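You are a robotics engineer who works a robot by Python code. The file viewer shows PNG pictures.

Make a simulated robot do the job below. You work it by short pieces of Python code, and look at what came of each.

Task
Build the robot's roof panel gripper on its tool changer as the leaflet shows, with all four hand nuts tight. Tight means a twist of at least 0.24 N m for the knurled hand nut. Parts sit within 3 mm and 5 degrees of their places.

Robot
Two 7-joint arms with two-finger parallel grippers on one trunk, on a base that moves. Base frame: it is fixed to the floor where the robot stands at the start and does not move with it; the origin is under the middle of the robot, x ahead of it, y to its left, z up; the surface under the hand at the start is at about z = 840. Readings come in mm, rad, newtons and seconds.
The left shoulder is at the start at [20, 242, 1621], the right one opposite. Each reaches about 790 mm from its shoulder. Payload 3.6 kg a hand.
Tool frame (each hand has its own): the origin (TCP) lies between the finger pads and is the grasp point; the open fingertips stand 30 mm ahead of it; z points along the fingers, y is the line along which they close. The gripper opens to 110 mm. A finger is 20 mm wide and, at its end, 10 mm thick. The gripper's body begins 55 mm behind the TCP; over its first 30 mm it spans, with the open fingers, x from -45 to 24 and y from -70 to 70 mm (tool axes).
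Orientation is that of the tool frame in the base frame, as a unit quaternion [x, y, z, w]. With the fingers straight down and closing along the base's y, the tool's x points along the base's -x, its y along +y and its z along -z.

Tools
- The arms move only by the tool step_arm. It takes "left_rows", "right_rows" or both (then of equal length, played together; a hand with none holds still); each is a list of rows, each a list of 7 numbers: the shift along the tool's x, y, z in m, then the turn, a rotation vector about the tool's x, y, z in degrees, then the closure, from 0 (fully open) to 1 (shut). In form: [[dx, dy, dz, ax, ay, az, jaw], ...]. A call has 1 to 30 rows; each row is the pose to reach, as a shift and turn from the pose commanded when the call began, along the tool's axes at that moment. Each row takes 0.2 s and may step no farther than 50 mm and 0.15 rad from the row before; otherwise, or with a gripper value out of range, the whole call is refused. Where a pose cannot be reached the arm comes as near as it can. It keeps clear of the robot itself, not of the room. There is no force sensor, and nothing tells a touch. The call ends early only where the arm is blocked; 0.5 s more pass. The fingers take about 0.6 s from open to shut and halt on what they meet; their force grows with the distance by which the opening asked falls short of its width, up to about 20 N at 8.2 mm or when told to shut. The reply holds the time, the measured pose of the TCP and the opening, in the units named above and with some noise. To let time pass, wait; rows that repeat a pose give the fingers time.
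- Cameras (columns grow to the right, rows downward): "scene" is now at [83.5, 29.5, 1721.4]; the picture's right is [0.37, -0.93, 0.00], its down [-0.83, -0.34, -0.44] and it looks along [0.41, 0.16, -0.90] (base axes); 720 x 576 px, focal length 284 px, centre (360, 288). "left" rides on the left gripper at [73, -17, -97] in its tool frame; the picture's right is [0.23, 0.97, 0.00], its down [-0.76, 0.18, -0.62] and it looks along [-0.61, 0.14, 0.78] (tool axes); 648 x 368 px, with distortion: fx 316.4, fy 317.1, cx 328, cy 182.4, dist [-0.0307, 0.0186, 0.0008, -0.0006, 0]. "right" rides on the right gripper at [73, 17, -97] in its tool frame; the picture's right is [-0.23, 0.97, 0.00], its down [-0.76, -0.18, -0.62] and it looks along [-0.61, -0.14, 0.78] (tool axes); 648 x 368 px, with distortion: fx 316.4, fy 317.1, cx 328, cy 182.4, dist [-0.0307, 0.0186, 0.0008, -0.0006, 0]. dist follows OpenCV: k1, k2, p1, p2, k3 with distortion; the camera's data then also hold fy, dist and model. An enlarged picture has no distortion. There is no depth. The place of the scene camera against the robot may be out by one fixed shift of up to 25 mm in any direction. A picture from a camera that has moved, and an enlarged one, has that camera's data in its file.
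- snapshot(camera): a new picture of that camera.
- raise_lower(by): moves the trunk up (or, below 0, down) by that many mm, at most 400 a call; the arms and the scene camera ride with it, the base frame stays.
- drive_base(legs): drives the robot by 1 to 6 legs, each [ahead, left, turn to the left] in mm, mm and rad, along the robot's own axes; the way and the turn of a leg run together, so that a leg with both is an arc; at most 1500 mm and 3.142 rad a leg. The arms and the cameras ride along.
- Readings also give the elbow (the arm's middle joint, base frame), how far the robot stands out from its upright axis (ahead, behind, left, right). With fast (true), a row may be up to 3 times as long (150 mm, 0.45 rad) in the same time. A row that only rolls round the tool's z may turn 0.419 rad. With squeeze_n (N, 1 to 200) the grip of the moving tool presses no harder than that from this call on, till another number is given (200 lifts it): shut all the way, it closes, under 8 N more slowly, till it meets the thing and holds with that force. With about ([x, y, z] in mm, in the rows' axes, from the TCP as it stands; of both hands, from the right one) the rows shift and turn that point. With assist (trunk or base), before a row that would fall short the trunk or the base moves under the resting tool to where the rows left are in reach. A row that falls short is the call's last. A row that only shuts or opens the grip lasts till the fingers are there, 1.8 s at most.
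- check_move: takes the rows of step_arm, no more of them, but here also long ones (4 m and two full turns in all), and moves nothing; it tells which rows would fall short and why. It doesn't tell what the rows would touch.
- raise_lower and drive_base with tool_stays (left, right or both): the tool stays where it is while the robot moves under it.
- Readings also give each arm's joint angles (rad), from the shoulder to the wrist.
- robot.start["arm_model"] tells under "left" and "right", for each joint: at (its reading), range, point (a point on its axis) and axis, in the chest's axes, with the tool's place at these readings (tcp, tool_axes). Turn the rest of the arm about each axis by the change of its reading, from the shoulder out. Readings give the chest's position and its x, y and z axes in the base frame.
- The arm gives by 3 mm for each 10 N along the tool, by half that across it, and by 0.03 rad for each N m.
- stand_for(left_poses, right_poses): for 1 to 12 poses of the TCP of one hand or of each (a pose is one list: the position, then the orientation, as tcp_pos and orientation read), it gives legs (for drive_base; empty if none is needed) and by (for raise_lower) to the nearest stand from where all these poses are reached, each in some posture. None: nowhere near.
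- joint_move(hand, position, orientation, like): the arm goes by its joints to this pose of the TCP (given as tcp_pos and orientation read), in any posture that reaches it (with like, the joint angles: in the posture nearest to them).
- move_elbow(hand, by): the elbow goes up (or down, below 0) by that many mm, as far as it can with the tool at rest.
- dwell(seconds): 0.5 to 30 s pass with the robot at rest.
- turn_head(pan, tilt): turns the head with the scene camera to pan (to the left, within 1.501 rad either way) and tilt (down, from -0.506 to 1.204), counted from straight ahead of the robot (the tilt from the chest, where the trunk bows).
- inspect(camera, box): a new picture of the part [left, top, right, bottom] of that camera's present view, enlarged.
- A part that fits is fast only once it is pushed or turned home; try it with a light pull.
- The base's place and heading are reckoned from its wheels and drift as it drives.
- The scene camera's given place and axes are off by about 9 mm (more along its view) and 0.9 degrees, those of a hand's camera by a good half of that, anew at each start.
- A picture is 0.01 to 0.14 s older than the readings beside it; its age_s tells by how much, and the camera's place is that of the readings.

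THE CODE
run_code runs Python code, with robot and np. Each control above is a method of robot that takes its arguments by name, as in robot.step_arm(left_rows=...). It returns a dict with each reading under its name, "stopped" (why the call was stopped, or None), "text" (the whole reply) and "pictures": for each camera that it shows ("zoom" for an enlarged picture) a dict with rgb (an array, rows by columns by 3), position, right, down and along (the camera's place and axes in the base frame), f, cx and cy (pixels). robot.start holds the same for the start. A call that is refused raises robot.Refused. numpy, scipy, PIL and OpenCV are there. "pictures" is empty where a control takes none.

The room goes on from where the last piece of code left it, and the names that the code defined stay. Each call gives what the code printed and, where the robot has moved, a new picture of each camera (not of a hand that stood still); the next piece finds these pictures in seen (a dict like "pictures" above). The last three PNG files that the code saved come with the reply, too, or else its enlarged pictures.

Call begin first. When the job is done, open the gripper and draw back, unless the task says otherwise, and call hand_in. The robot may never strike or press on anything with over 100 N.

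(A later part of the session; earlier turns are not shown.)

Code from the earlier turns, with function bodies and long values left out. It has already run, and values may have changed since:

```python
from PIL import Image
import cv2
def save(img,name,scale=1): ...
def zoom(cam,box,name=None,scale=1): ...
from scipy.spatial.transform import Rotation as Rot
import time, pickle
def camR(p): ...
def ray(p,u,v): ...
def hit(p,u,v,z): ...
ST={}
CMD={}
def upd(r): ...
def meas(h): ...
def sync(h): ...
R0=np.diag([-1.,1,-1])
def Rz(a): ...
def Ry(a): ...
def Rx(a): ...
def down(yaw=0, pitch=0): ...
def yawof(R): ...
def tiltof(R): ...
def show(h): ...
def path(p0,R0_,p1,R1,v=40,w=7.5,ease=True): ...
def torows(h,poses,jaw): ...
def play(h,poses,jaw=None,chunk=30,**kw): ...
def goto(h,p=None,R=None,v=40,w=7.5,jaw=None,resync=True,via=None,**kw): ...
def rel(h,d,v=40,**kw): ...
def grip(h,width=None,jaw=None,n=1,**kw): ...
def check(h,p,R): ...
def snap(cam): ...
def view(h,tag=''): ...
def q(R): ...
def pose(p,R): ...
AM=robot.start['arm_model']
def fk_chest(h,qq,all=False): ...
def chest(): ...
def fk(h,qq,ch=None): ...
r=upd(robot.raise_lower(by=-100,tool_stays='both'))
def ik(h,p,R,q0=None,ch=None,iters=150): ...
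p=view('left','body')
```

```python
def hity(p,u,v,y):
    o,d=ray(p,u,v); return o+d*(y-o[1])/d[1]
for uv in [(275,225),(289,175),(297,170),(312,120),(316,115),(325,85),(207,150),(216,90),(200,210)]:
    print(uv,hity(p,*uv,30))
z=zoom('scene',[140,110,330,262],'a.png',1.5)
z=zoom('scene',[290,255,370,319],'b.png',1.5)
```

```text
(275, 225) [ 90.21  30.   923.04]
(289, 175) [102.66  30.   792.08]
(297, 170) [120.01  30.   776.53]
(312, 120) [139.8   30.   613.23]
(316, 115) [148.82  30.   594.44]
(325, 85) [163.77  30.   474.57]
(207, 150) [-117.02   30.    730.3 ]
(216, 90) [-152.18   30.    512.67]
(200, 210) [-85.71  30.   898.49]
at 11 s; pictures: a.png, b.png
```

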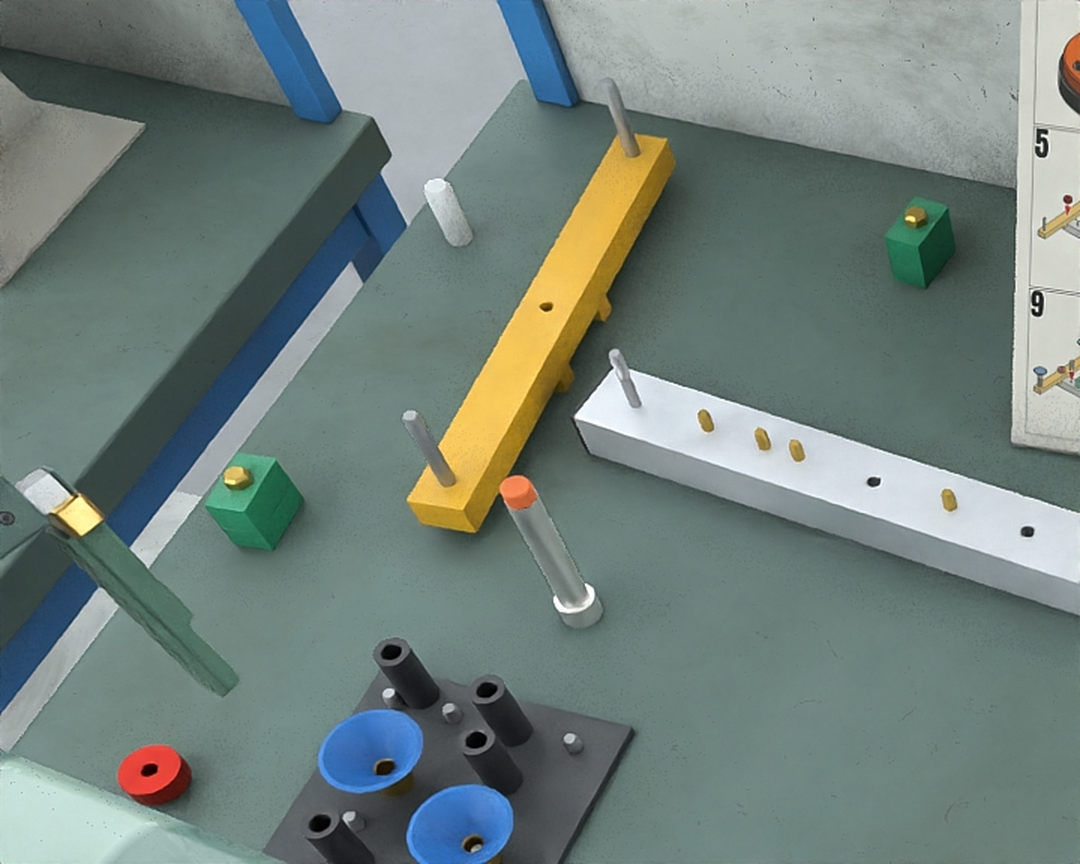

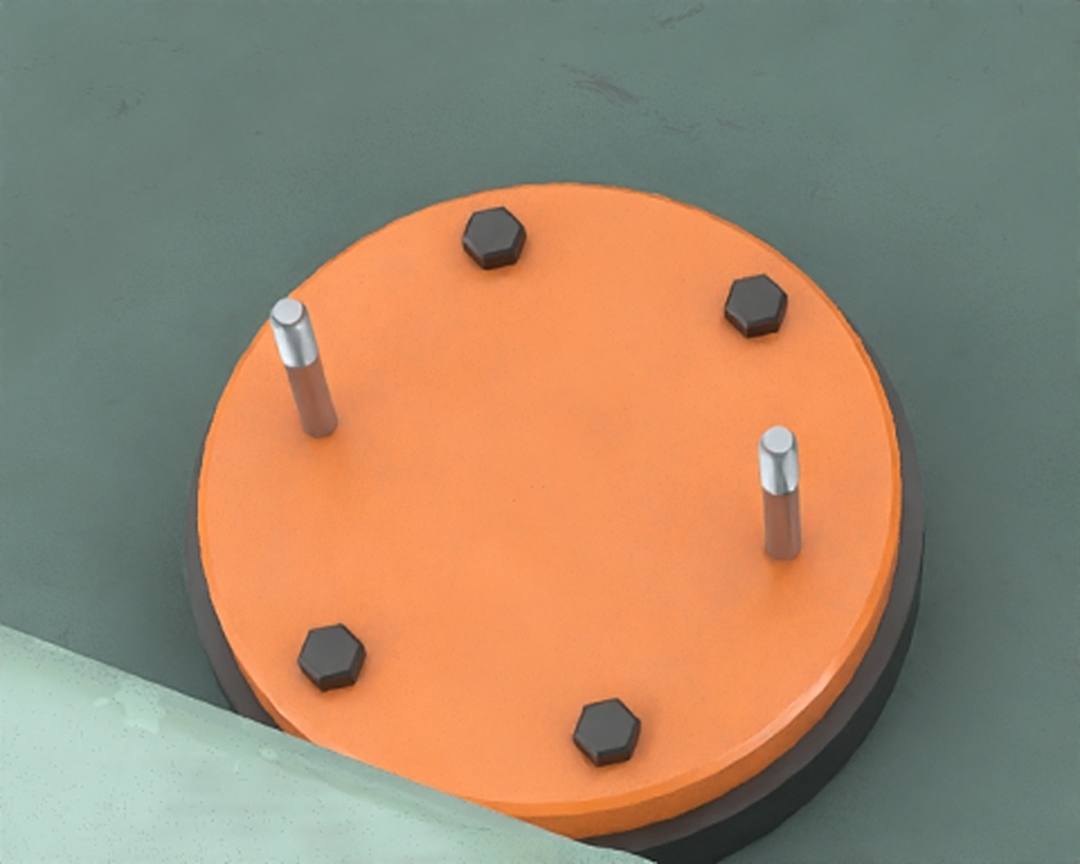

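```python
goto('left',[340,436,1150],down(0,0)); show('left')
r=upd(robot.drive_base(legs=[[15,185,0],[0,0,0.12]])); print(r['text'])
r=upd(robot.turn_head(pan=0.0,tilt=1.0)); print(r['stopped'])
```

```text
left pos [ 338.1  434.9 1148.3] yaw 0.34 zax [0.002, 0.008, -1.0] w 109.8 q [0.01, 0.784, 0.028, 1.84, 1.599, -2.236, 0.977] t 14.9 stop None
t: 17.3
left_tcp_pos: [300.5, 651.7, 1149.5]
left_orientation: [-0.059, 0.998, 0.004, 0.001]
left_gripper_width: 109.8
left_joint angles: [0.01, 0.785, 0.026, 1.841, 1.602, -2.236, 0.976]
left_elbow: [11.8, 647.2, 1295.8]
right_tcp_pos: [454.3, -150.3, 1128.3]
right_orientation: [-0.059, 0.998, 0.0, -0.001]
right_gripper_width: 109.9
right_joint angles: [0.351, 0.003, 0.442, 1.662, 0.909, -2.602, 0.586]
right_elbow: [196.2, -56.7, 1232.1]
trunk travel left (down, up): [-630.0, 133.0]
robot x, y, heading: [14.5, 178.1, 0.12]
stands out: [457.0, 296.0, 532.0, 450.0]
chest position: [16.4, 179.1, 1516.2]
chest axes: [[0.9932, 0.1161, -0.0045], [-0.1161, 0.9932, 0.0011], [0.0046, -0.0005, 1.0]]
head pan, tilt: [0.382, 1.115]
None
at 19 s; pictures: scene, right, left
```

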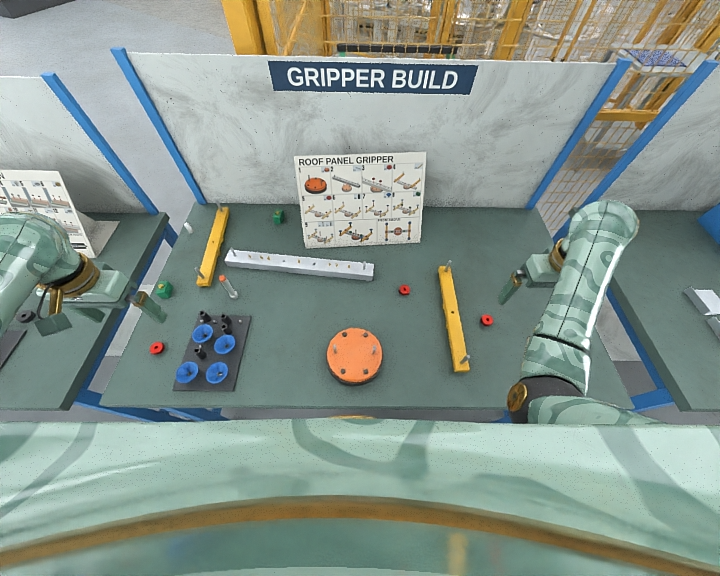

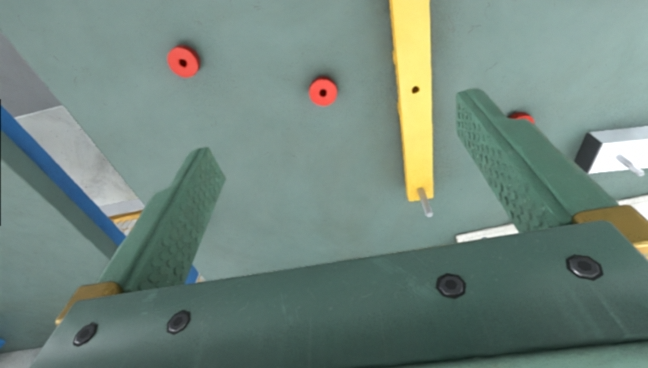

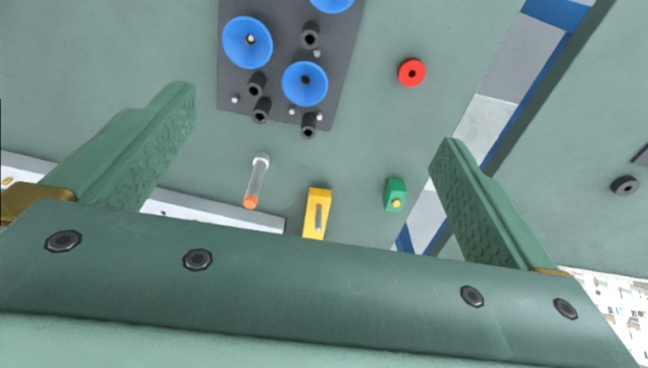

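```python
CAL={'left':np.zeros(6),'right':np.zeros(6),'scene':np.zeros(6)}
def fix(p,cam,cal=None):
    c=CAL[cam] if cal is None else cal
    R=camR(p); U,_,Vt=np.linalg.svd(R); R=U@Vt
    o=np.array(p['position'],float)+R@c[3:]; R=R@Rot.from_rotvec(c[:3]).as_matrix()
    d=dict(p); d.update(position=o,right=R[:,0],down=R[:,1],along=R[:,2],raw={k:v for k,v in p.items() if k!='rgb'},cam=cam); return d
def proj(p,X):
    X=np.atleast_2d(np.array(X,float)); c=(X-p['position'])@camR(p); x=c[:,0]/c[:,2]; y=c[:,1]/c[:,2]
    if p.get('dist') is not None:
        k1,k2,p1,p2,k3=p['dist']; r2=x*x+y*y; k=1+k1*r2+k2*r2*r2+k3*r2**3
        x,y=x*k+2*p1*x*y+p2*(r2+2*x*x),y*k+p1*(r2+2*y*y)+2*p2*x*y
    uv=np.c_[p['f']*x+p['cx'],p.get('fy',p['f'])*y+p['cy']]
    return uv[0] if len(uv)==1 else uv
def look(cam): return fix(snap(cam),cam)
SIZE={'left':(648,368),'right':(648,368),'scene':(720,576)}
def zoomat(cam,X,mag=6,base=None,name=None,scale=1.5):
    base=base or look(cam); u,v=proj(base,X); W,H=SIZE[cam]; w,h=W/mag,H/mag
    l=np.clip(u-w/2,0,W-w); t=np.clip(v-h/2,0,H-h)
    z=fix(zoom(cam,[round(l),round(t),round(l+w),round(t+h)]),cam)
    if name: save(z['rgb'],name,scale)
    return z
sync('left');sync('right')
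goto('right',[470,-200,1060],down(7,0)); show('right')
goto('left',[380,450,1060],down(7,0)); show('left')
r=upd(robot.raise_lower(by=-90,tool_stays='both')); print(r['stopped'],ST['chest position'])
goto('left',[370,260,1020],down(-20,0)); show('left')
p=look('left')
t0=time.time(); z=zoomat('left',[380,228,880],3,p,'a.png'); print(time.time()-t0)
print({k:(v.shape if k=='rgb' else v) for k,v in z.items()})
```

```text
right pos [ 471.1 -199.7 1059.2] yaw 7.00 zax [0.0, 0.0, -1.0] w 109.9 q [0.314, 0.239, 0.321, 1.337, 0.845, -2.114, 0.353] t 19.8 stop None
left pos [ 380.9  451.  1059.7] yaw 6.77 zax [0.002, 0.004, -1.0] w 109.8 q [0.276, 0.34, -0.438, 1.611, 1.145, -2.122, 1.162] t 22.3 stop None
None [20.4, 182.2, 1428.5]
left pos [ 373.   258.3 1023.1] yaw -20.15 zax [-0.003, -0.006, -1.0] w 109.8 q [0.457, 0.089, -0.829, 1.649, 1.307, -2.389, 1.325] t 26.0 stop None
4.480867624282837
{'position': array([ 298.1,  269.5, 1119.5]), 'right': array([ 0.12,  0.99, -0.  ]), 'down': array([ 0.78, -0.09,  0.62]), 'along': array([ 0.62, -0.08, -0.78]), 'f': 939.0, 'cx': 443.9, 'cy': 502.6, 'age_s': 0.041, 'rgb': (372, 648, 3), 'raw': {'position': array([ 298.1,  269.5, 1119.5]), 'right': array([ 0.12,  0.99, -0.  ]), 'down': array([ 0.78, -0.09,  0.62]), 'along': array([ 0.62, -0.08, -0.78]), 'f': 939.0, 'cx': 443.9, 'cy': 502.6, 'age_s': 0.041}, 'cam': 'left'}
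at 26 s; pictures: scene, right, left, a.png
```

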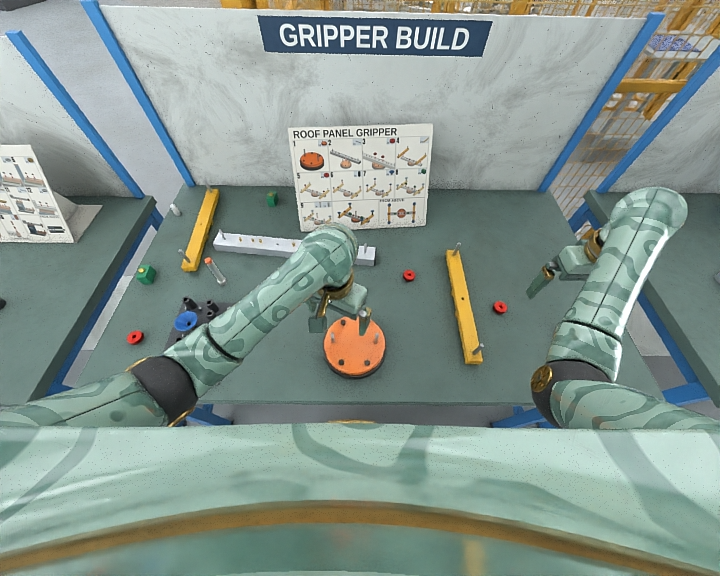

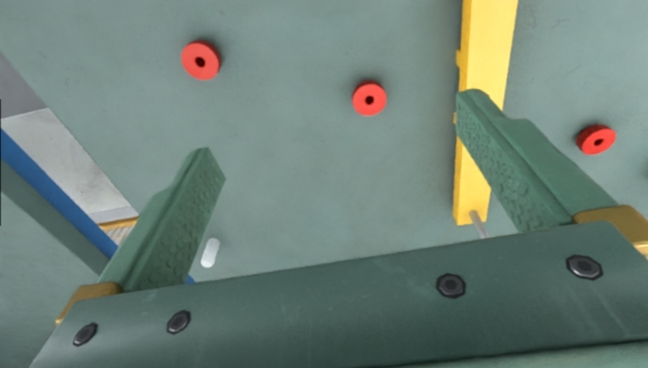

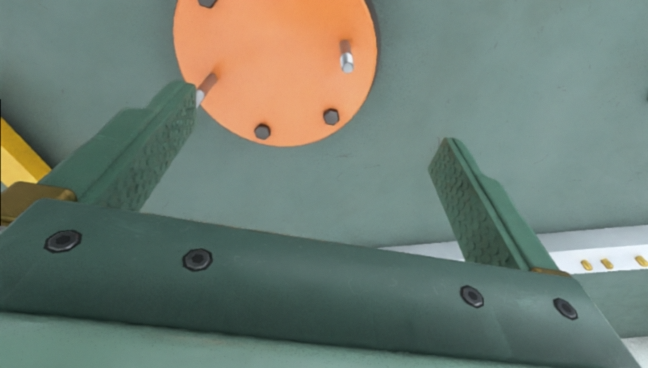

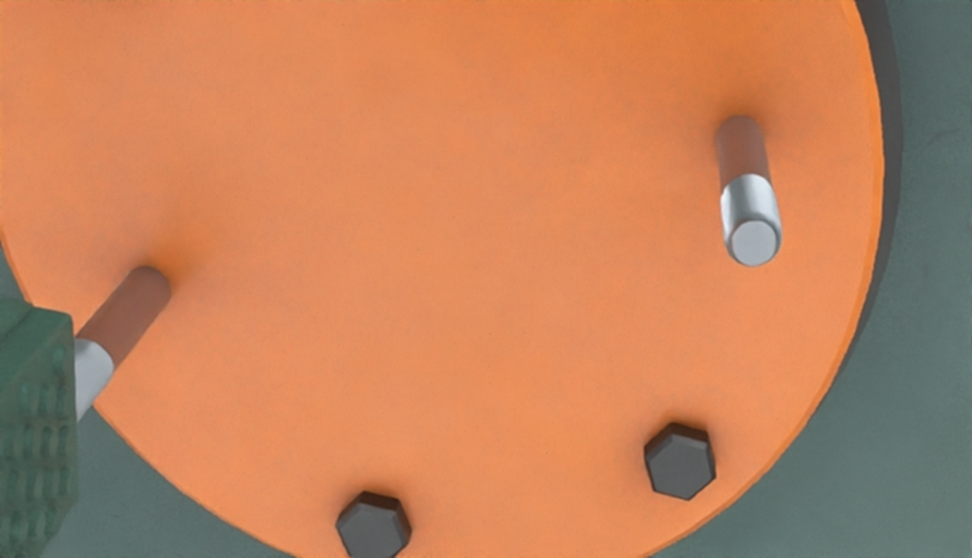

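```python
def refine(h,p,R,tol=0.4,rtol=0.15,n=3,**kw):
    p=np.array(p,float)
    for i in range(n):
        pm,Rm=meas(h); e=p-pm; er=Rot.from_matrix(R@Rm.T)
        if np.linalg.norm(e)<tol and np.degrees(er.magnitude())<rtol: break
        pc,Rc=CMD[h]
        if not play(h,[(pc+e,er.as_matrix()@Rc)],**kw): return False
    return True
print(hit(p,331,117,880),hit(p,263,131,880),hit(p,206,0,880),hit(p,345,46,878),hit(p,212,79,878))
C0=np.array([380,228,880.])
CV={'left':[],'right':[]}
def calpose(h,yaw,pitch,roll,dist,uv,C=None):
    # tool pose so that C appears at pixel uv at the given range
    C=C0 if C is None else C
    R=Rz(yaw)@Ry(-pitch)@Rx(roll)@R0
    Rm,tm=MOUNT[h]
    d=np.array([(uv[0]-328)/316.4,(uv[1]-182.4)/317.1,1]); d/=np.linalg.norm(d)
    return C-R@(tm+Rm@d*dist),R
MOUNT={}
for h in('left','right'):
    s=robot.start['pictures'][h]; Rt=Rot.from_quat(robot.start[h+'_orientation']).as_matrix()
    print(h,np.round(Rt.T@camR(s),4).tolist(),Rt.T@(s['position']-np.array(robot.start[h+'_tcp_pos'])))
    U,_,Vt=np.linalg.svd(Rt.T@camR(s)); MOUNT[h]=(U@Vt,np.array([73,-17 if h=='left' else 17,-97.]))
plan=[(-20,0,0,260,(315,100)),(-20,15,0,260,(320,110)),(-20,0,0,330,(430,70)),(-20,0,0,330,(190,45)),(-60,0,0,240,(315,120)),(-100,0,0,260,(315,110)),(-100,-15,10,260,(315,120)),(-140,0,0,260,(315,110)),(-100,20,0,260,(315,120)),(20,0,0,240,(315,120)),(60,0,0,260,(315,110)),(20,10,-20,280,(315,130))]
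for a in plan:
    P,R=calpose('left',*a); qq,e1,e2=ik('left',P,R); print(a,P,np.round(qq,2),round(e1,1),round(e2,1))
```

```text
[417.62 256.46 880.  ] [423.63 197.05 880.  ] [322.05 183.49 880.  ] [363.37 273.1  878.  ] [375.07 168.2  878.  ]
left [[0.2265, -0.7614, -0.6074], [0.9739, 0.178, 0.1402], [0.0013, -0.6233, 0.7819]] [ 72.3  -17.1  -97.83]
right [[-0.2275, -0.7623, -0.606], [0.9738, -0.1789, -0.1405], [-0.0013, -0.622, 0.783]] [ 74.    18.3  -98.04]
(-20, 0, 0, 260, (315, 100)) [ 350.81  242.28 1020.33] [ 0.42  0.07 -0.87  1.69  1.29 -2.42  1.39] 0.0 0.0
(-20, 15, 0, 260, (320, 110)) [ 311.17  250.93 1002.61] [ 0.23  0.26 -0.96  1.96  0.86 -2.01  1.22] 0.0 0.0
(-20, 0, 0, 330, (430, 70)) [ 340.64  136.55 1081.59] [ 0.5  -0.22 -0.94  1.58  1.48 -2.73  1.78] 0.0 0.0
(-20, 0, 0, 330, (190, 45)) [ 389.78  350.75 1078.58] [ 0.51  0.27 -0.67  1.81  1.69 -2.69  1.47] 0.0 0.0
(-60, 0, 0, 240, (315, 120)) [363.02 260.75 995.83] [ 0.49  0.17 -0.96  1.62  1.26 -2.19  0.59] 0.0 0.0
(-100, 0, 0, 260, (315, 110)) [ 388.69  266.24 1017.07] [ 0.6   0.18 -0.99  1.58  1.36 -2.19 -0.09] 0.0 0.0
(-100, -15, 10, 260, (315, 120)) [ 359.34  242.18 1019.03] [ 0.62  0.14 -1.25  1.69  1.2  -2.36  0.23] 0.0 0.0
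(-140, 0, 0, 260, (315, 110)) [ 411.24  251.71 1017.07] [ 0.7   0.14 -1.06  1.45  1.37 -2.1  -0.83] 0.0 0.0
(-100, 20, 0, 260, (315, 120)) [395.82 315.5  989.78] [ 0.51  0.36 -0.81  1.53  1.47 -1.8  -0.57] 0.0 0.0
(20, 0, 0, 240, (315, 120)) [344.8  216.96 995.83] [ 0.33 -0.04 -0.81  1.6   1.06 -2.33  1.94] 0.0 0.0
(60, 0, 0, 260, (315, 110)) [ 358.76  195.04 1017.07] [ 0.29 -0.21 -0.69  1.55  0.95 -2.43  2.58] 0.0 0.0
(20, 10, -20, 280, (315, 130)) [ 283.03  243.76 1006.27] [ 0.    0.25 -0.79  2.08  0.75 -1.81  1.64] 0.0 0.0
at 26 s; pictures: none, as the robot has not moved
```

```python
def calrun(h,plan):
    for a in plan:
        P,R=calpose(h,*a)
        ok=goto(h,P,R,resync=False)
        r=upd(robot.dwell(seconds=0.5))
        p=view(h,'cal'); p['q']=list(ST[h+'_joint angles']); CV[h].append(p)
        pm,Rm=meas(h)
        print(a,ok,'err',pm-P,np.degrees(Rot.from_matrix(Rm@R.T).as_rotvec()),'cam in tool',Rm.T@(p['position']-pm),np.degrees(Rot.from_matrix((Rm@MOUNT[h][0]).T@camR(p)).as_rotvec()),p['q'])
def sheet(ps,name,cols=3):
    ims=[p['rgb'] if isinstance(p,dict) else p for p in ps]
    H=max(i.shape[0] for i in ims); W=max(i.shape[1] for i in ims)
    rows=(len(ims)+cols-1)//cols; out=np.zeros((rows*H,cols*W,3),np.uint8)
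    for k,i in enumerate(ims): out[(k//cols)*H:(k//cols)*H+i.shape[0],(k%cols)*W:(k%cols)*W+i.shape[1]]=i
    save(out,name)
t0=time.time()
upd(robot.dwell(seconds=0.5)); show('left'); sync('left')
calrun('left',plan[:6]); sheet(CV['left'],'a.png',2); print(time.time()-t0)
```

```text
left pos [ 372.8  258.5 1023.2] yaw -20.04 zax [-0.001, -0.006, -1.0] w 109.8 q [0.456, 0.091, -0.829, 1.653, 1.306, -2.388, 1.323] t 26.5 stop None
(-20, 0, 0, 260, (315, 100)) True err [-2.41  1.02 -1.13] [ 0.15  0.21 -0.04] cam in tool [ 72.47 -18.28 -97.21] [-0.05 -0.04 -0.06] [0.412, 0.079, -0.869, 1.702, 1.297, -2.424, 1.4]
(-20, 15, 0, 260, (320, 110)) True err [-1.77 -0.53 -0.91] [ 0.14 -0.2   0.15] cam in tool [ 72.8  -17.13 -98.08] [ 0.16  0.09 -0.09] [0.255, 0.276, -0.995, 1.967, 0.873, -2.002, 1.258]
(-20, 0, 0, 330, (430, 70)) True err [ 0.06 -0.65 -2.79] [0.13 0.09 0.42] cam in tool [ 75.3  -16.47 -97.15] [ 0.04 -0.01  0.03] [0.909, -0.033, -1.381, 1.587, 1.649, -2.182, 1.796]
(-20, 0, 0, 330, (190, 45)) True err [-1.98  2.35 -1.28] [0.13 0.09 0.42] cam in tool [ 73.85 -17.55 -96.66] [ 0.02  0.03 -0.03] [0.873, 0.534, -1.185, 1.824, 1.689, -2.084, 1.382]
(-60, 0, 0, 240, (315, 120)) True err [-2.22  0.25  0.17] [-0.2   0.11 -0.  ] cam in tool [ 73.66 -17.85 -96.19] [-0.03  0.07  0.1 ] [0.73, 0.286, -1.285, 1.634, 1.393, -1.941, 0.681]
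(-100, 0, 0, 260, (315, 110)) True err [-1.89 -0.24 -1.47] [-0.15  0.18  0.02] cam in tool [ 72.68 -17.15 -97.58] [-0.04  0.09  0.15] [0.824, 0.286, -1.3, 1.59, 1.477, -1.934, -0.038]
42.63781690597534
at 39 s; pictures: scene, left, a.png
```

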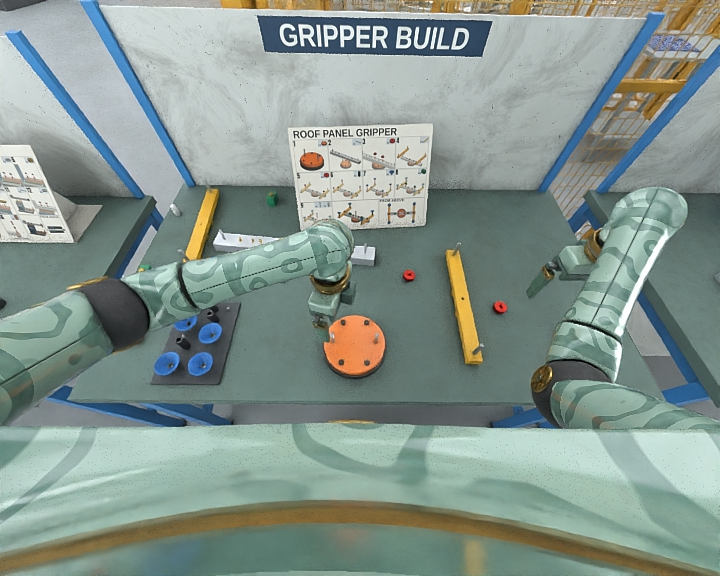

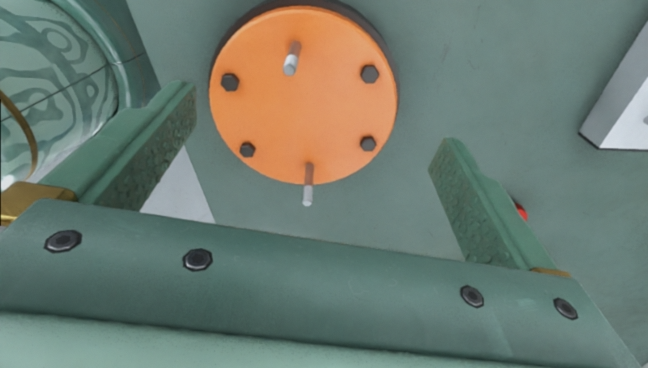

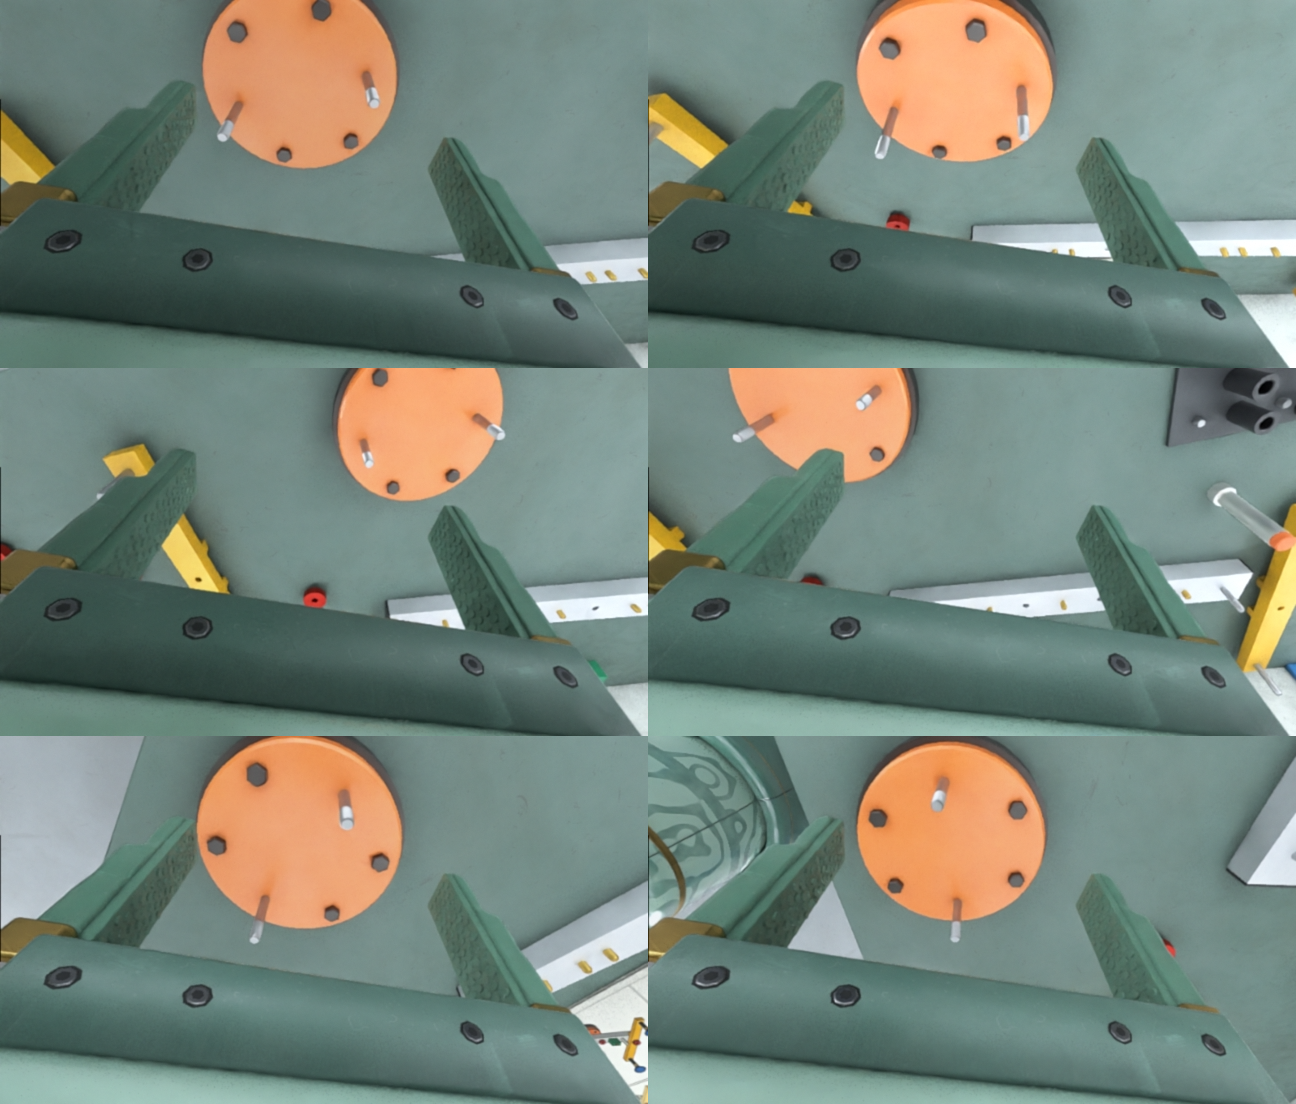

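```python
calrun('left',plan[6:]); sheet(CV['left'][6:],'a.png',2)
```

```text
(-100, -15, 10, 260, (315, 120)) True err [-1.14  0.92 -1.53] [-0.22  0.14  0.22] cam in tool [ 73.03 -17.31 -98.33] [-0.04  0.03  0.03] [0.817, 0.182, -1.478, 1.693, 1.326, -2.199, 0.332]
(-140, 0, 0, 260, (315, 110)) True err [-1.84  0.29 -1.57] [-0.11 -0.04  0.35] cam in tool [ 74.15 -17.99 -96.79] [ 0.04  0.15 -0.02] [0.895, 0.223, -1.349, 1.468, 1.489, -1.861, -0.784]
(-100, 20, 0, 260, (315, 120)) True err [-2.92 -0.7   0.32] [0.24 0.21 0.07] cam in tool [ 72.94 -16.93 -95.38] [-0.05 -0.06 -0.04] [0.707, 0.482, -1.141, 1.531, 1.564, -1.538, -0.553]
(20, 0, 0, 240, (315, 120)) True err [-1.6   0.14 -0.83] [-0.09 -0.13  0.15] cam in tool [ 72.2  -16.28 -97.48] [0.19 0.03 0.01] [0.586, 0.141, -1.164, 1.611, 1.302, -2.108, 2.133]
(60, 0, 0, 260, (315, 110)) True err [-1.76  1.36 -1.77] [-0.31  0.08  0.  ] cam in tool [ 73.61 -17.16 -97.47] [-0.08  0.16  0.11] [0.572, 0.035, -1.07, 1.557, 1.316, -2.239, 2.845]
(20, 10, -20, 280, (315, 130)) True err [-2.93  0.64 -1.07] [0.01 0.12 0.27] cam in tool [ 74.54 -17.48 -97.33] [-0.03  0.02  0.02] [0.417, 0.497, -1.265, 2.094, 0.853, -1.634, 2.047]
at 54 s; pictures: scene, left, a.png
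```

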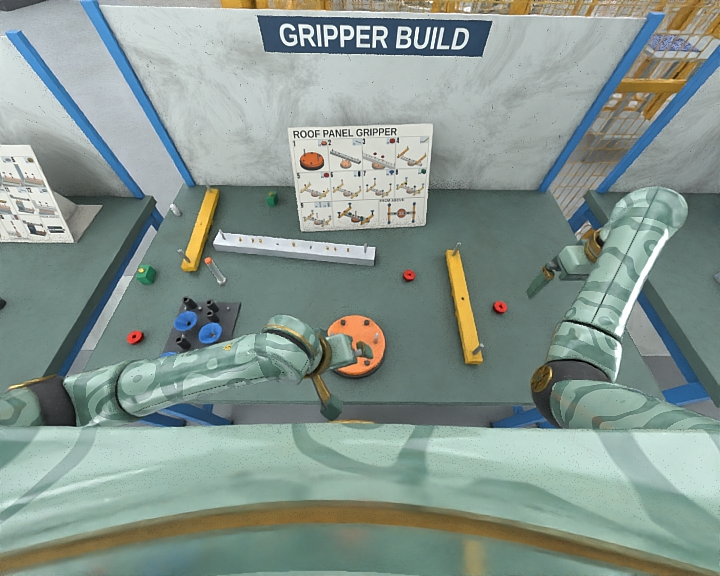

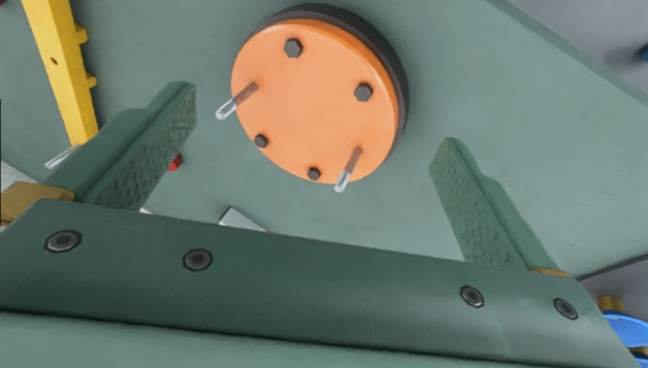

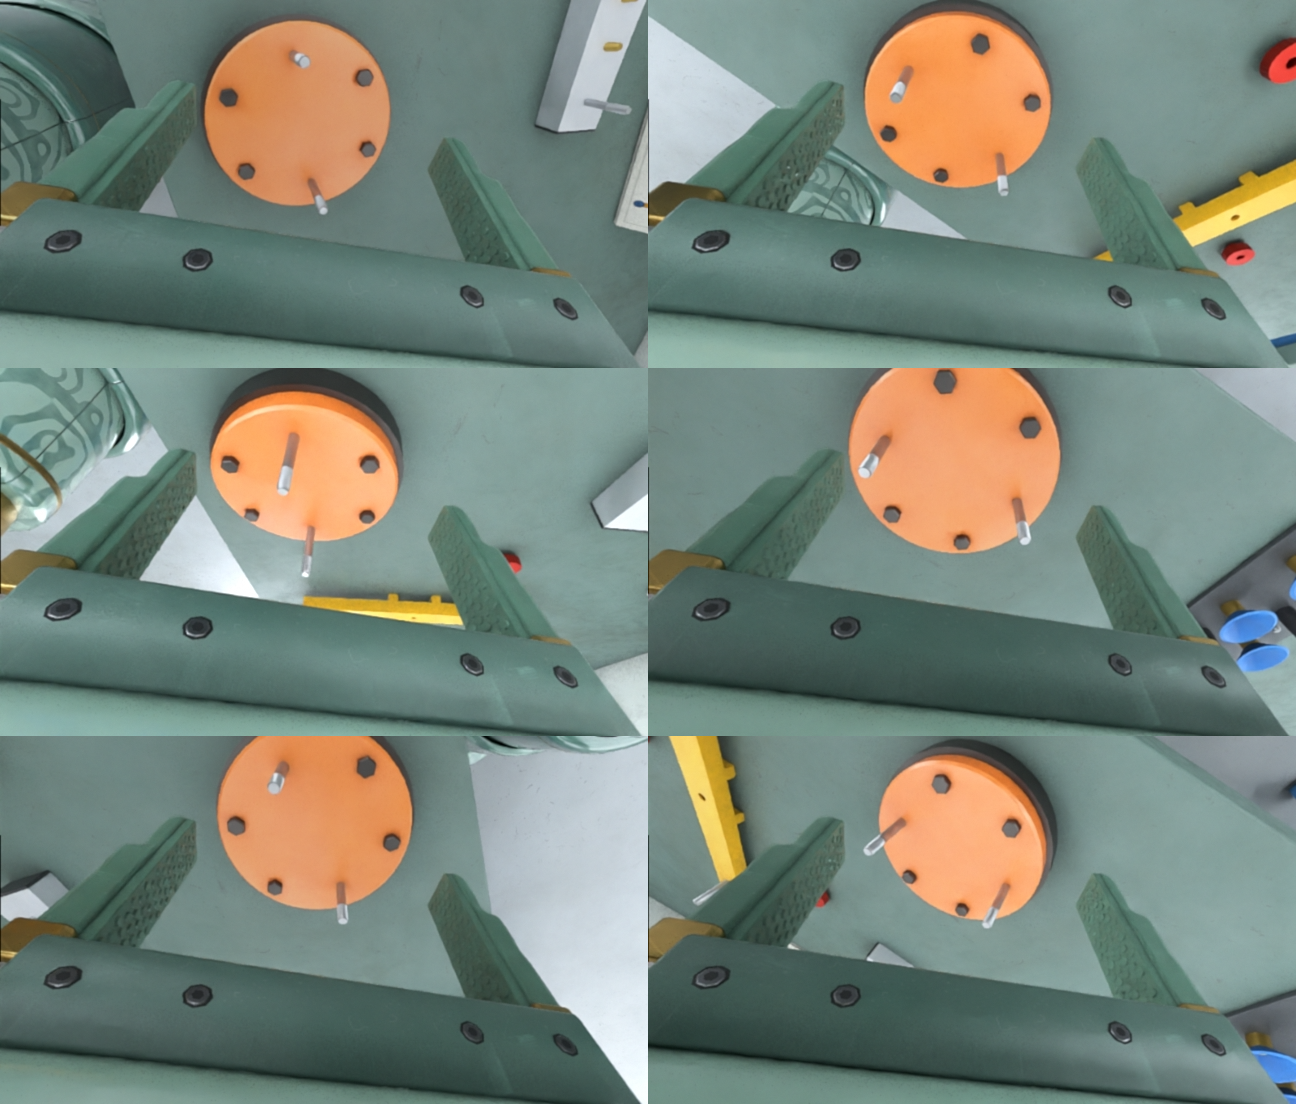

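```python
from scipy.optimize import least_squares
from scipy import ndimage as ndi
def bolts_in(p):
    im=p['rgb'].astype(float); R_,G_,B_=im[...,0],im[...,1],im[...,2]
    orange=(R_-B_>55)&(R_-G_>35)&(R_-G_<130)&(G_-B_>15)
    lab,n=ndi.label(orange)
    if n==0: return []
    k=np.argmax(ndi.sum(orange,lab,range(1,n+1)))+1; m=lab==k
    holes=ndi.binary_fill_holes(m)&~m; lab,n=ndi.label(holes); out=[]
    for i in range(1,n+1):
        b=lab==i
        if b.sum()<40 or np.median(R_[b])>125: continue
        core=ndi.binary_erosion(b,iterations=2); reg=ndi.binary_dilation(b,iterations=2); ring=ndi.binary_dilation(b,iterations=4)&~reg&m
        if core.sum()<5: continue
        lo=np.percentile(R_[core],80); hi=np.percentile(R_[ring],25)
        w=np.clip((hi-R_)/(hi-lo),0,1); w=np.clip((w-0.3)/0.4,0,1)*reg; w[core]=1
        yy,xx=np.nonzero(w); ww=w[yy,xx]; out.append((np.array([(xx*ww).sum(),(yy*ww).sum()])/ww.sum(),ww.sum()))
    return out
BOLT=np.array([[417.6,256.5,880],[423.6,197,880],[322,183.5,880],[316,243,880]])
def gather(h):
    obs=[]
    for i,p in enumerate(CV[h]):
        pr=proj(fix(p,h),BOLT)
        for c,a in bolts_in(p):
            d=np.linalg.norm(pr-c,axis=1); j=d.argmin()
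            if d[j]<25: obs.append((i,j,c))
    return obs
def ba(h,obs,mode='cam',B0=None):
    def pics(c):
        out=[]
        for p in CV[h]:
            if mode=='tcp':
                pm,Rm=p['tcp']; Rc=Rm@MOUNT[h][0]; p=dict(p,position=pm+Rm@MOUNT[h][1],right=Rc[:,0],down=Rc[:,1],along=Rc[:,2])
            out.append(fix(p,h,c))
        return out
    def f(x):
        ps=pics(x[:6]); B=x[6:].reshape(-1,3)
        return np.concatenate([proj(ps[i],B[j])-c for i,j,c in obs])
    s=least_squares(f,np.r_[np.zeros(6),BOLT.ravel()],x_scale=np.r_[[.003]*3,[1]*15],loss='soft_l1',f_scale=0.7)
    r=s.fun.reshape(-1,2); cov=np.linalg.inv(s.jac.T@s.jac)*np.mean(r**2)
    print(h,mode,'n',len(obs),'rms',r.std(),'rot',np.degrees(s.x[:3]),'t',s.x[3:6],'sd',np.degrees(np.sqrt(np.diag(cov))[:3]),np.sqrt(np.diag(cov))[3:9]); print(s.x[6:].reshape(-1,3))
    return s
obs=gather('left')
s1=ba('left',obs,'cam'); s2=ba('left',obs,'tcp')
for (i,j,c),r in zip(obs,s1.fun.reshape(-1,2)): print(i,j,c,r)
```

```text
left cam n 39 rms 0.8272862109674868 rot [-0.79  0.02  0.13] t [ 3.14  0.15 -0.06] sd [0.4  0.28 0.22] [1.28 1.94 1.41 0.38 0.38 0.89]
[[420.32 257.28 882.8 ]
 [426.95 197.28 883.  ]
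 [323.04 185.6  881.88]
 [316.31 245.62 881.82]]
left tcp n 39 rms 0.5342321135244212 rot [0.13 0.44 0.02] t [ 1.65  4.98 -1.54] sd [0.22 0.19 0.14] [0.89 1.04 0.95 0.24 0.24 0.72]
[[420.46 257.59 883.6 ]
 [427.62 197.5  883.45]
 [323.38 185.37 882.79]
 [316.24 245.46 883.34]]
0 2 [236.99  31.31] [ 1.32 -0.45]
0 0 [350.29 140.64] [ 1.92 -0.45]
0 1 [283.74 154.12] [ 1.65 -0.31]
1 3 [327.7   29.71] [-0.2   0.26]
1 2 [241.51  47.86] [-0.38  0.14]
1 0 [355.5  142.79] [-0.35  0.06]
2 2 [379.35   8.95] [-0.2   0.12]
2 0 [452.01 107.24] [-0.04  0.07]
2 1 [392.44 119.14] [-0.15  0.14]
3 0 [228.9   85.81] [-0.06  0.09]
4 3 [256.71  38.16] [-0.5   1.75]
4 2 [216.36 108.83] [-0.02  1.45]
4 0 [379.49 125.92] [-0.02  1.77]
4 1 [331.51 176.87] [-0.37  1.3 ]
5 0 [368.94  73.37] [-0.21 -0.92]
5 3 [229.59  81.63] [-0.61 -1.26]
5 1 [367.55 143.  ] [-0.34 -0.7 ]
5 2 [246.85 149.3 ] [-0.2 -1.5]
6 0 [363.56  77.19] [ 0.45 -0.06]
6 3 [228.1   97.06] [ 0.13 -0.03]
6 1 [367.15 148.56] [0.16 0.11]
6 2 [245.75 170.82] [ 0.43 -0.38]
7 0 [332.    43.62] [-0.45  2.24]
7 1 [383.74 102.29] [-0.18  2.54]
7 3 [240.13 133.31] [-0.48  1.07]
7 2 [292.56 175.02] [-0.19  0.76]
8 3 [229.47  95.93] [ 1.28 -1.6 ]
8 0 [369.32  95.72] [ 1.61 -0.05]
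8 1 [366.63 148.13] [ 1.22 -0.29]
9 2 [296.6   13.06] [ 0.14 -1.24]
9 3 [381.52  58.89] [ 0.27 -0.91]
9 1 [243.62 145.65] [ 0.16 -0.8 ]
9 0 [313.5  173.38] [ 0.16 -0.88]
10 2 [365.69  30.43] [-0.35 -0.19]
10 1 [235.85  89.12] [-0.61  0.39]
10 3 [391.07 105.66] [-0.51 -0.13]
10 0 [274.52 150.61] [-0.2  -0.07]
11 2 [293.12  47.32] [0.03 0.65]
11 3 [363.17  91.57] [0.22 0.96]
at 54 s; pictures: none, as the robot has not moved
```

```python
for p,a in zip(CV['left'],plan): p['cmd']=calpose('left',*a)
def srcpose(p,h,wp,wr):
    Rm_,tm=MOUNT[h]
    Rc=camR(p); U,_,Vt=np.linalg.svd(Rc); Rc=U@Vt
    Rs=[p['tcp'][1],Rc@Rm_.T,p['cmd'][1]]
    R=Rot.from_matrix(np.array(Rs)).mean(weights=np.array(wr)+1e-9).as_matrix()
    Ps=[p['tcp'][0],p['position']-Rs[1]@tm,p['cmd'][0]]
    return sum(w*x for w,x in zip(wp,Ps)),R
def ba2(h,obs,wp,wr,pr=True):
    base=[]
    for p in CV[h]:
        pm,Rm=srcpose(p,h,wp,wr); Rc=Rm@MOUNT[h][0]; base.append(dict(p,position=pm+Rm@MOUNT[h][1],right=Rc[:,0],down=Rc[:,1],along=Rc[:,2]))
    def f(x):
        ps=[fix(p,h,x[:6]) for p in base]; B=x[6:].reshape(-1,3)
        return np.concatenate([proj(ps[i],B[j])-c for i,j,c in obs])
    s=least_squares(f,np.r_[np.zeros(6),BOLT.ravel()],x_scale=np.r_[[.003]*3,[1]*15])
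    if pr: print(wp,wr,'rms %.3f'%s.fun.std(),'rot',np.degrees(s.x[:3]),'t',s.x[3:6],'B',s.x[6:].reshape(-1,3).mean(0))
    return s
for wp in[(1,0,0),(0,1,0),(0,0,1),(.5,.5,0),(.5,0,.5),(0,.5,.5),(.34,.33,.33)]:
    for wr in[(1,0,0),(0,1,0),(.5,.5,0),(0,0,1)]:
        ba2('left',obs,wp,wr)
for p in CV['left']:
    a=srcpose(p,'left',(1,0,0),(1,0,0)); b=srcpose(p,'left',(0,1,0),(0,1,0)); print(a[0]-p['cmd'][0],b[0]-p['cmd'][0],np.degrees(Rot.from_matrix(a[1]@p['cmd'][1].T).as_rotvec()),np.degrees(Rot.from_matrix(b[1]@p['cmd'][1].T).as_rotvec()))
```

```text
(1, 0, 0) (1, 0, 0) rms 0.532 rot [0.11 0.4  0.02] t [ 1.85  4.92 -1.51] B [371.92 221.46 883.36]
(1, 0, 0) (0, 1, 0) rms 0.598 rot [0.18 0.31 0.04] t [ 1.97  5.31 -1.62] B [371.83 221.36 883.39]
(1, 0, 0) (0.5, 0.5, 0) rms 0.553 rot [0.14 0.36 0.03] t [ 1.91  5.11 -1.56] B [371.88 221.41 883.37]
(1, 0, 0) (0, 0, 1) rms 0.628 rot [ 0.25  0.89 -0.07] t [-0.14  6.29 -2.86] B [372.03 221.6  884.28]
(0, 1, 0) (1, 0, 0) rms 0.781 rot [-0.63  0.13  0.2 ] t [2.87 1.03 0.13] B [371.79 221.62 882.69]
(0, 1, 0) (0, 1, 0) rms 0.816 rot [-0.56  0.04  0.22] t [3.03 1.42 0.02] B [371.7  221.52 882.71]
(0, 1, 0) (0.5, 0.5, 0) rms 0.789 rot [-0.6   0.09  0.21] t [2.95 1.22 0.09] B [371.75 221.57 882.69]
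(0, 1, 0) (0, 0, 1) rms 0.826 rot [-0.5   0.63  0.11] t [ 0.9   2.35 -1.27] B [371.9  221.76 883.62]
(0, 0, 1) (1, 0, 0) rms 0.582 rot [0.47 0.26 0.54] t [1.65 4.38 5.09] B [374.12 221.25 882.17]
(0, 0, 1) (0, 1, 0) rms 0.603 rot [0.54 0.18 0.57] t [1.78 4.79 5.03] B [374.03 221.14 882.2 ]
(0, 0, 1) (0.5, 0.5, 0) rms 0.580 rot [0.51 0.22 0.56] t [1.71 4.58 5.08] B [374.08 221.2  882.18]
(0, 0, 1) (0, 0, 1) rms 0.621 rot [0.63 0.76 0.46] t [-0.3   5.78  3.82] B [374.23 221.39 883.1 ]
(0.5, 0.5, 0) (1, 0, 0) rms 0.513 rot [-0.26  0.27  0.11] t [ 2.33  2.95 -0.62] B [371.86 221.54 883.02]
(0.5, 0.5, 0) (0, 1, 0) rms 0.574 rot [-0.19  0.19  0.13] t [ 2.47  3.34 -0.73] B [371.77 221.44 883.06]
(0.5, 0.5, 0) (0.5, 0.5, 0) rms 0.531 rot [-0.23  0.23  0.12] t [ 2.4   3.14 -0.67] B [371.81 221.49 883.03]
(0.5, 0.5, 0) (0, 0, 1) rms 0.598 rot [-0.12  0.77  0.02] t [ 0.35  4.3  -2.  ] B [371.96 221.68 883.95]
(0.5, 0, 0.5) (1, 0, 0) rms 0.446 rot [0.29 0.33 0.28] t [1.74 4.65 1.84] B [373.02 221.36 882.76]
(0.5, 0, 0.5) (0, 1, 0) rms 0.499 rot [0.36 0.25 0.3 ] t [1.87 5.05 1.76] B [372.94 221.25 882.79]
(0.5, 0, 0.5) (0.5, 0.5, 0) rms 0.457 rot [0.33 0.29 0.29] t [1.8  4.84 1.81] B [372.98 221.3  882.77]
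(0.5, 0, 0.5) (0, 0, 1) rms 0.529 rot [0.44 0.83 0.19] t [-0.23  6.03  0.53] B [373.13 221.5  883.69]
(0, 0.5, 0.5) (1, 0, 0) rms 0.496 rot [-0.08  0.2   0.37] t [2.22 2.73 2.69] B [372.96 221.44 882.43]
(0, 0.5, 0.5) (0, 1, 0) rms 0.536 rot [-0.    0.12  0.39] t [2.36 3.13 2.61] B [372.87 221.33 882.46]
(0, 0.5, 0.5) (0.5, 0.5, 0) rms 0.502 rot [-0.04  0.16  0.38] t [2.29 2.93 2.66] B [372.91 221.38 882.44]
(0, 0.5, 0.5) (0, 0, 1) rms 0.555 rot [0.07 0.71 0.28] t [0.26 4.09 1.35] B [373.06 221.58 883.36]
(0.34, 0.33, 0.33) (1, 0, 0) rms 0.421 rot [-0.02  0.27  0.25] t [2.09 3.46 1.3 ] B [372.6  221.45 882.74]
(0.34, 0.33, 0.33) (0, 1, 0) rms 0.480 rot [0.06 0.19 0.27] t [2.22 3.85 1.21] B [372.52 221.34 882.77]
(0.34, 0.33, 0.33) (0.5, 0.5, 0) rms 0.435 rot [0.02 0.23 0.26] t [2.15 3.65 1.26] B [372.56 221.39 882.75]
(0.34, 0.33, 0.33) (0, 0, 1) rms 0.508 rot [0.13 0.77 0.16] t [ 0.12  4.82 -0.04] B [372.71 221.59 883.67]
[-2.41  1.02 -1.13] [-2.27 -0.45 -0.85] [ 0.15  0.21 -0.04] [ 0.08  0.16 -0.01]
[-1.77 -0.53 -0.91] [-2.09 -0.42 -0.1 ] [ 0.14 -0.2   0.15] [ 0.14 -0.03  0.27]
[ 0.06 -0.65 -2.79] [-1.99  0.6  -2.68] [0.13 0.09 0.42] [0.14 0.13 0.39]
[-1.98  2.35 -1.28] [-2.99  2.19 -1.65] [0.13 0.09 0.42] [0.14 0.11 0.46]
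[-2.22  0.25  0.17] [-3.15  0.45 -0.6 ] [-0.2   0.11 -0.  ] [-0.15  0.01 -0.03]
[-1.89 -0.24 -1.47] [-1.89 -0.58 -0.84] [-0.15  0.18  0.02] [-0.18  0.01 -0.03]
[-1.14  0.92 -1.53] [-1.65  0.65 -0.26] [-0.22  0.14  0.22] [-0.25  0.1   0.21]
[-1.84  0.29 -1.57] [-1.3   1.67 -1.85] [-0.11 -0.04  0.35] [-0.13 -0.15  0.46]
[-2.92 -0.7   0.32] [-3.09 -1.37 -1.08] [0.24 0.21 0.07] [0.18 0.27 0.05]
[-1.6   0.14 -0.83] [-1.4   0.96 -0.6 ] [-0.09 -0.13  0.15] [-0.17  0.04  0.16]
[-1.76  1.36 -1.77] [-2.22  0.98 -1.2 ] [-0.31  0.08  0.  ] [-0.18  0.25  0.01]
[-2.93  0.64 -1.07] [-4.29 -0.17 -0.83] [0.01 0.12 0.27] [0.05 0.1  0.28]
at 54 s; pictures: none, as the robot has not moved
```

```python
p=look('left'); z=zoomat('left',C0,2,p)
bp=bolts_in(p); bz=bolts_in(z)
for c,a in bz:
    o,d=ray(z,*(c+0.5)); uv=proj(p,o+d*250)
    j=np.argmin([np.linalg.norm(uv-b[0]) for b in bp]); print(uv-bp[j][0])
def ba3(h,obs,wp=(.45,.35,.2),wr=(.6,.4,0),off=0.5,sp=0.4,sr=0.07,spx=0.15):
    base=[srcpose(p,h,wp,wr) for p in CV[h]]; n=len(base)
    def bolts(x):
        cx,cy,cz,a,l,w=x; return np.array([[l,w,0],[l,-w,0],[-l,-w,0],[-l,w,0]])@Rz(a).T+[cx,cy,cz]
    def f(x):
        B=bolts(x[6:12]); d=x[12:].reshape(n,6); ps=[]
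        for (pm,Rm),di,p in zip(base,d,CV[h]):
            Rm=Rot.from_rotvec(np.radians(di[3:]*sr)).as_matrix()@Rm; pm=pm+di[:3]*sp; Rc=Rm@MOUNT[h][0]
            ps.append(fix(dict(p,position=pm+Rm@MOUNT[h][1],right=Rc[:,0],down=Rc[:,1],along=Rc[:,2]),h,x[:6]))
        return np.r_[np.concatenate([(proj(ps[i],B[j])-c-off)/spx for i,j,c in obs]),d.ravel()]
    s=least_squares(f,np.r_[np.zeros(6),372,221.5,883,6.5,52,30,np.zeros(6*n)],x_scale=np.r_[[.003]*3,[1]*(9+6*n)])
    cov=np.linalg.inv(s.jac.T@s.jac); sd=np.sqrt(np.diag(cov))
    print('px rms',s.fun[:2*len(obs)].std()*spx,'pose rms',s.x[12:].reshape(n,6).std(0))
    print('rot',np.degrees(s.x[:3]),'t',s.x[3:6],'sd',np.degrees(sd[:3]),sd[3:6],'plate',s.x[6:12],sd[6:12])
    return s
s=ba3('left',obs)
```

```text
[0.5 0.5]
[-48.97  82.06]
px rms 0.06595398897393391 pose rms [0.57 0.61 0.8  0.26 0.35 0.46]
rot [0.1  0.05 0.19] t [2.68 3.76 0.51] sd [0.08 0.13 0.13] [0.51 0.64 1.01] plate [372.19 221.41 882.7    6.39  52.31  30.1 ] [0.17 0.16 0.74 0.17 0.16 0.09]
at 54 s; pictures: 098_zoom.png
```

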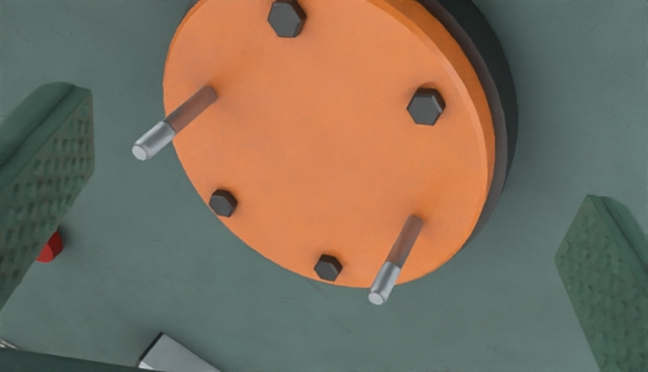

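```python
CAL['left']=s.x[:6].copy()
def toolpic(p,h):
    # same picture with the camera placed in the tool frame
    Rm,tm=MOUNT[h]; return fix(dict(p,position=tm.copy(),right=Rm[:,0],down=Rm[:,1],along=Rm[:,2]),h)
def mark(p,pts,name=None,scale=1.5,circles=(),lines=(),img=None):
    im=cv2.resize(p['rgb'],None,fx=scale,fy=scale,interpolation=cv2.INTER_CUBIC) if img is None else img
    P=lambda X:(np.atleast_2d(proj(p,X))*scale-0.5)
    for X in pts:
        u,v=P(X)[0]; cv2.drawMarker(im,(int(round(u)),int(round(v))),(255,0,255),cv2.MARKER_CROSS,11,1)
    for c,r in circles:
        t=np.linspace(0,2*np.pi,60); X=np.array(c)+np.c_[r*np.cos(t),r*np.sin(t),0*t]
        for u,v in P(X)[::2]: cv2.circle(im,(int(u*16),int(v*16)),16,(0,255,255),-1,cv2.LINE_AA,4)
    for a,b in lines:
        X=np.linspace(np.array(a,float),np.array(b,float),20)
        cv2.polylines(im,[(P(X)*16).astype(np.int32)],False,(255,0,255),1,cv2.LINE_AA,4)
    if name: Image.fromarray(im).save(name)
    return im
goto('left',[400,380,1030],down(-20,0),resync=False)
FT={'left':[],'right':[]}
def fingerpics(h):
    ims=[]
    for wd in(110,8):
        grip(h,wd); upd(robot.dwell(seconds=0.5)); w=ST[h+'_gripper_width']; b=toolpic(snap(h),h)
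        for sgn in((-1,1) if wd>50 else (0,)):
            u,v=proj(b,[0,sgn*w/2,26]); z=toolpic(zoom(h,[u-54,v-30,u+54,v+31]),h); FT[h].append((w,sgn,z))
            ims.append(mark(z,[[x,y*w/2,30] for x in(-10,0,10) for y in(-1,1)],scale=1))
    return ims
ims=fingerpics('left'); sheet(ims,'a.png',2); print([f[0] for f in FT['left']])
```

```text
[109.8, 109.8, 8.7]
at 59 s; pictures: scene, left, a.png
```

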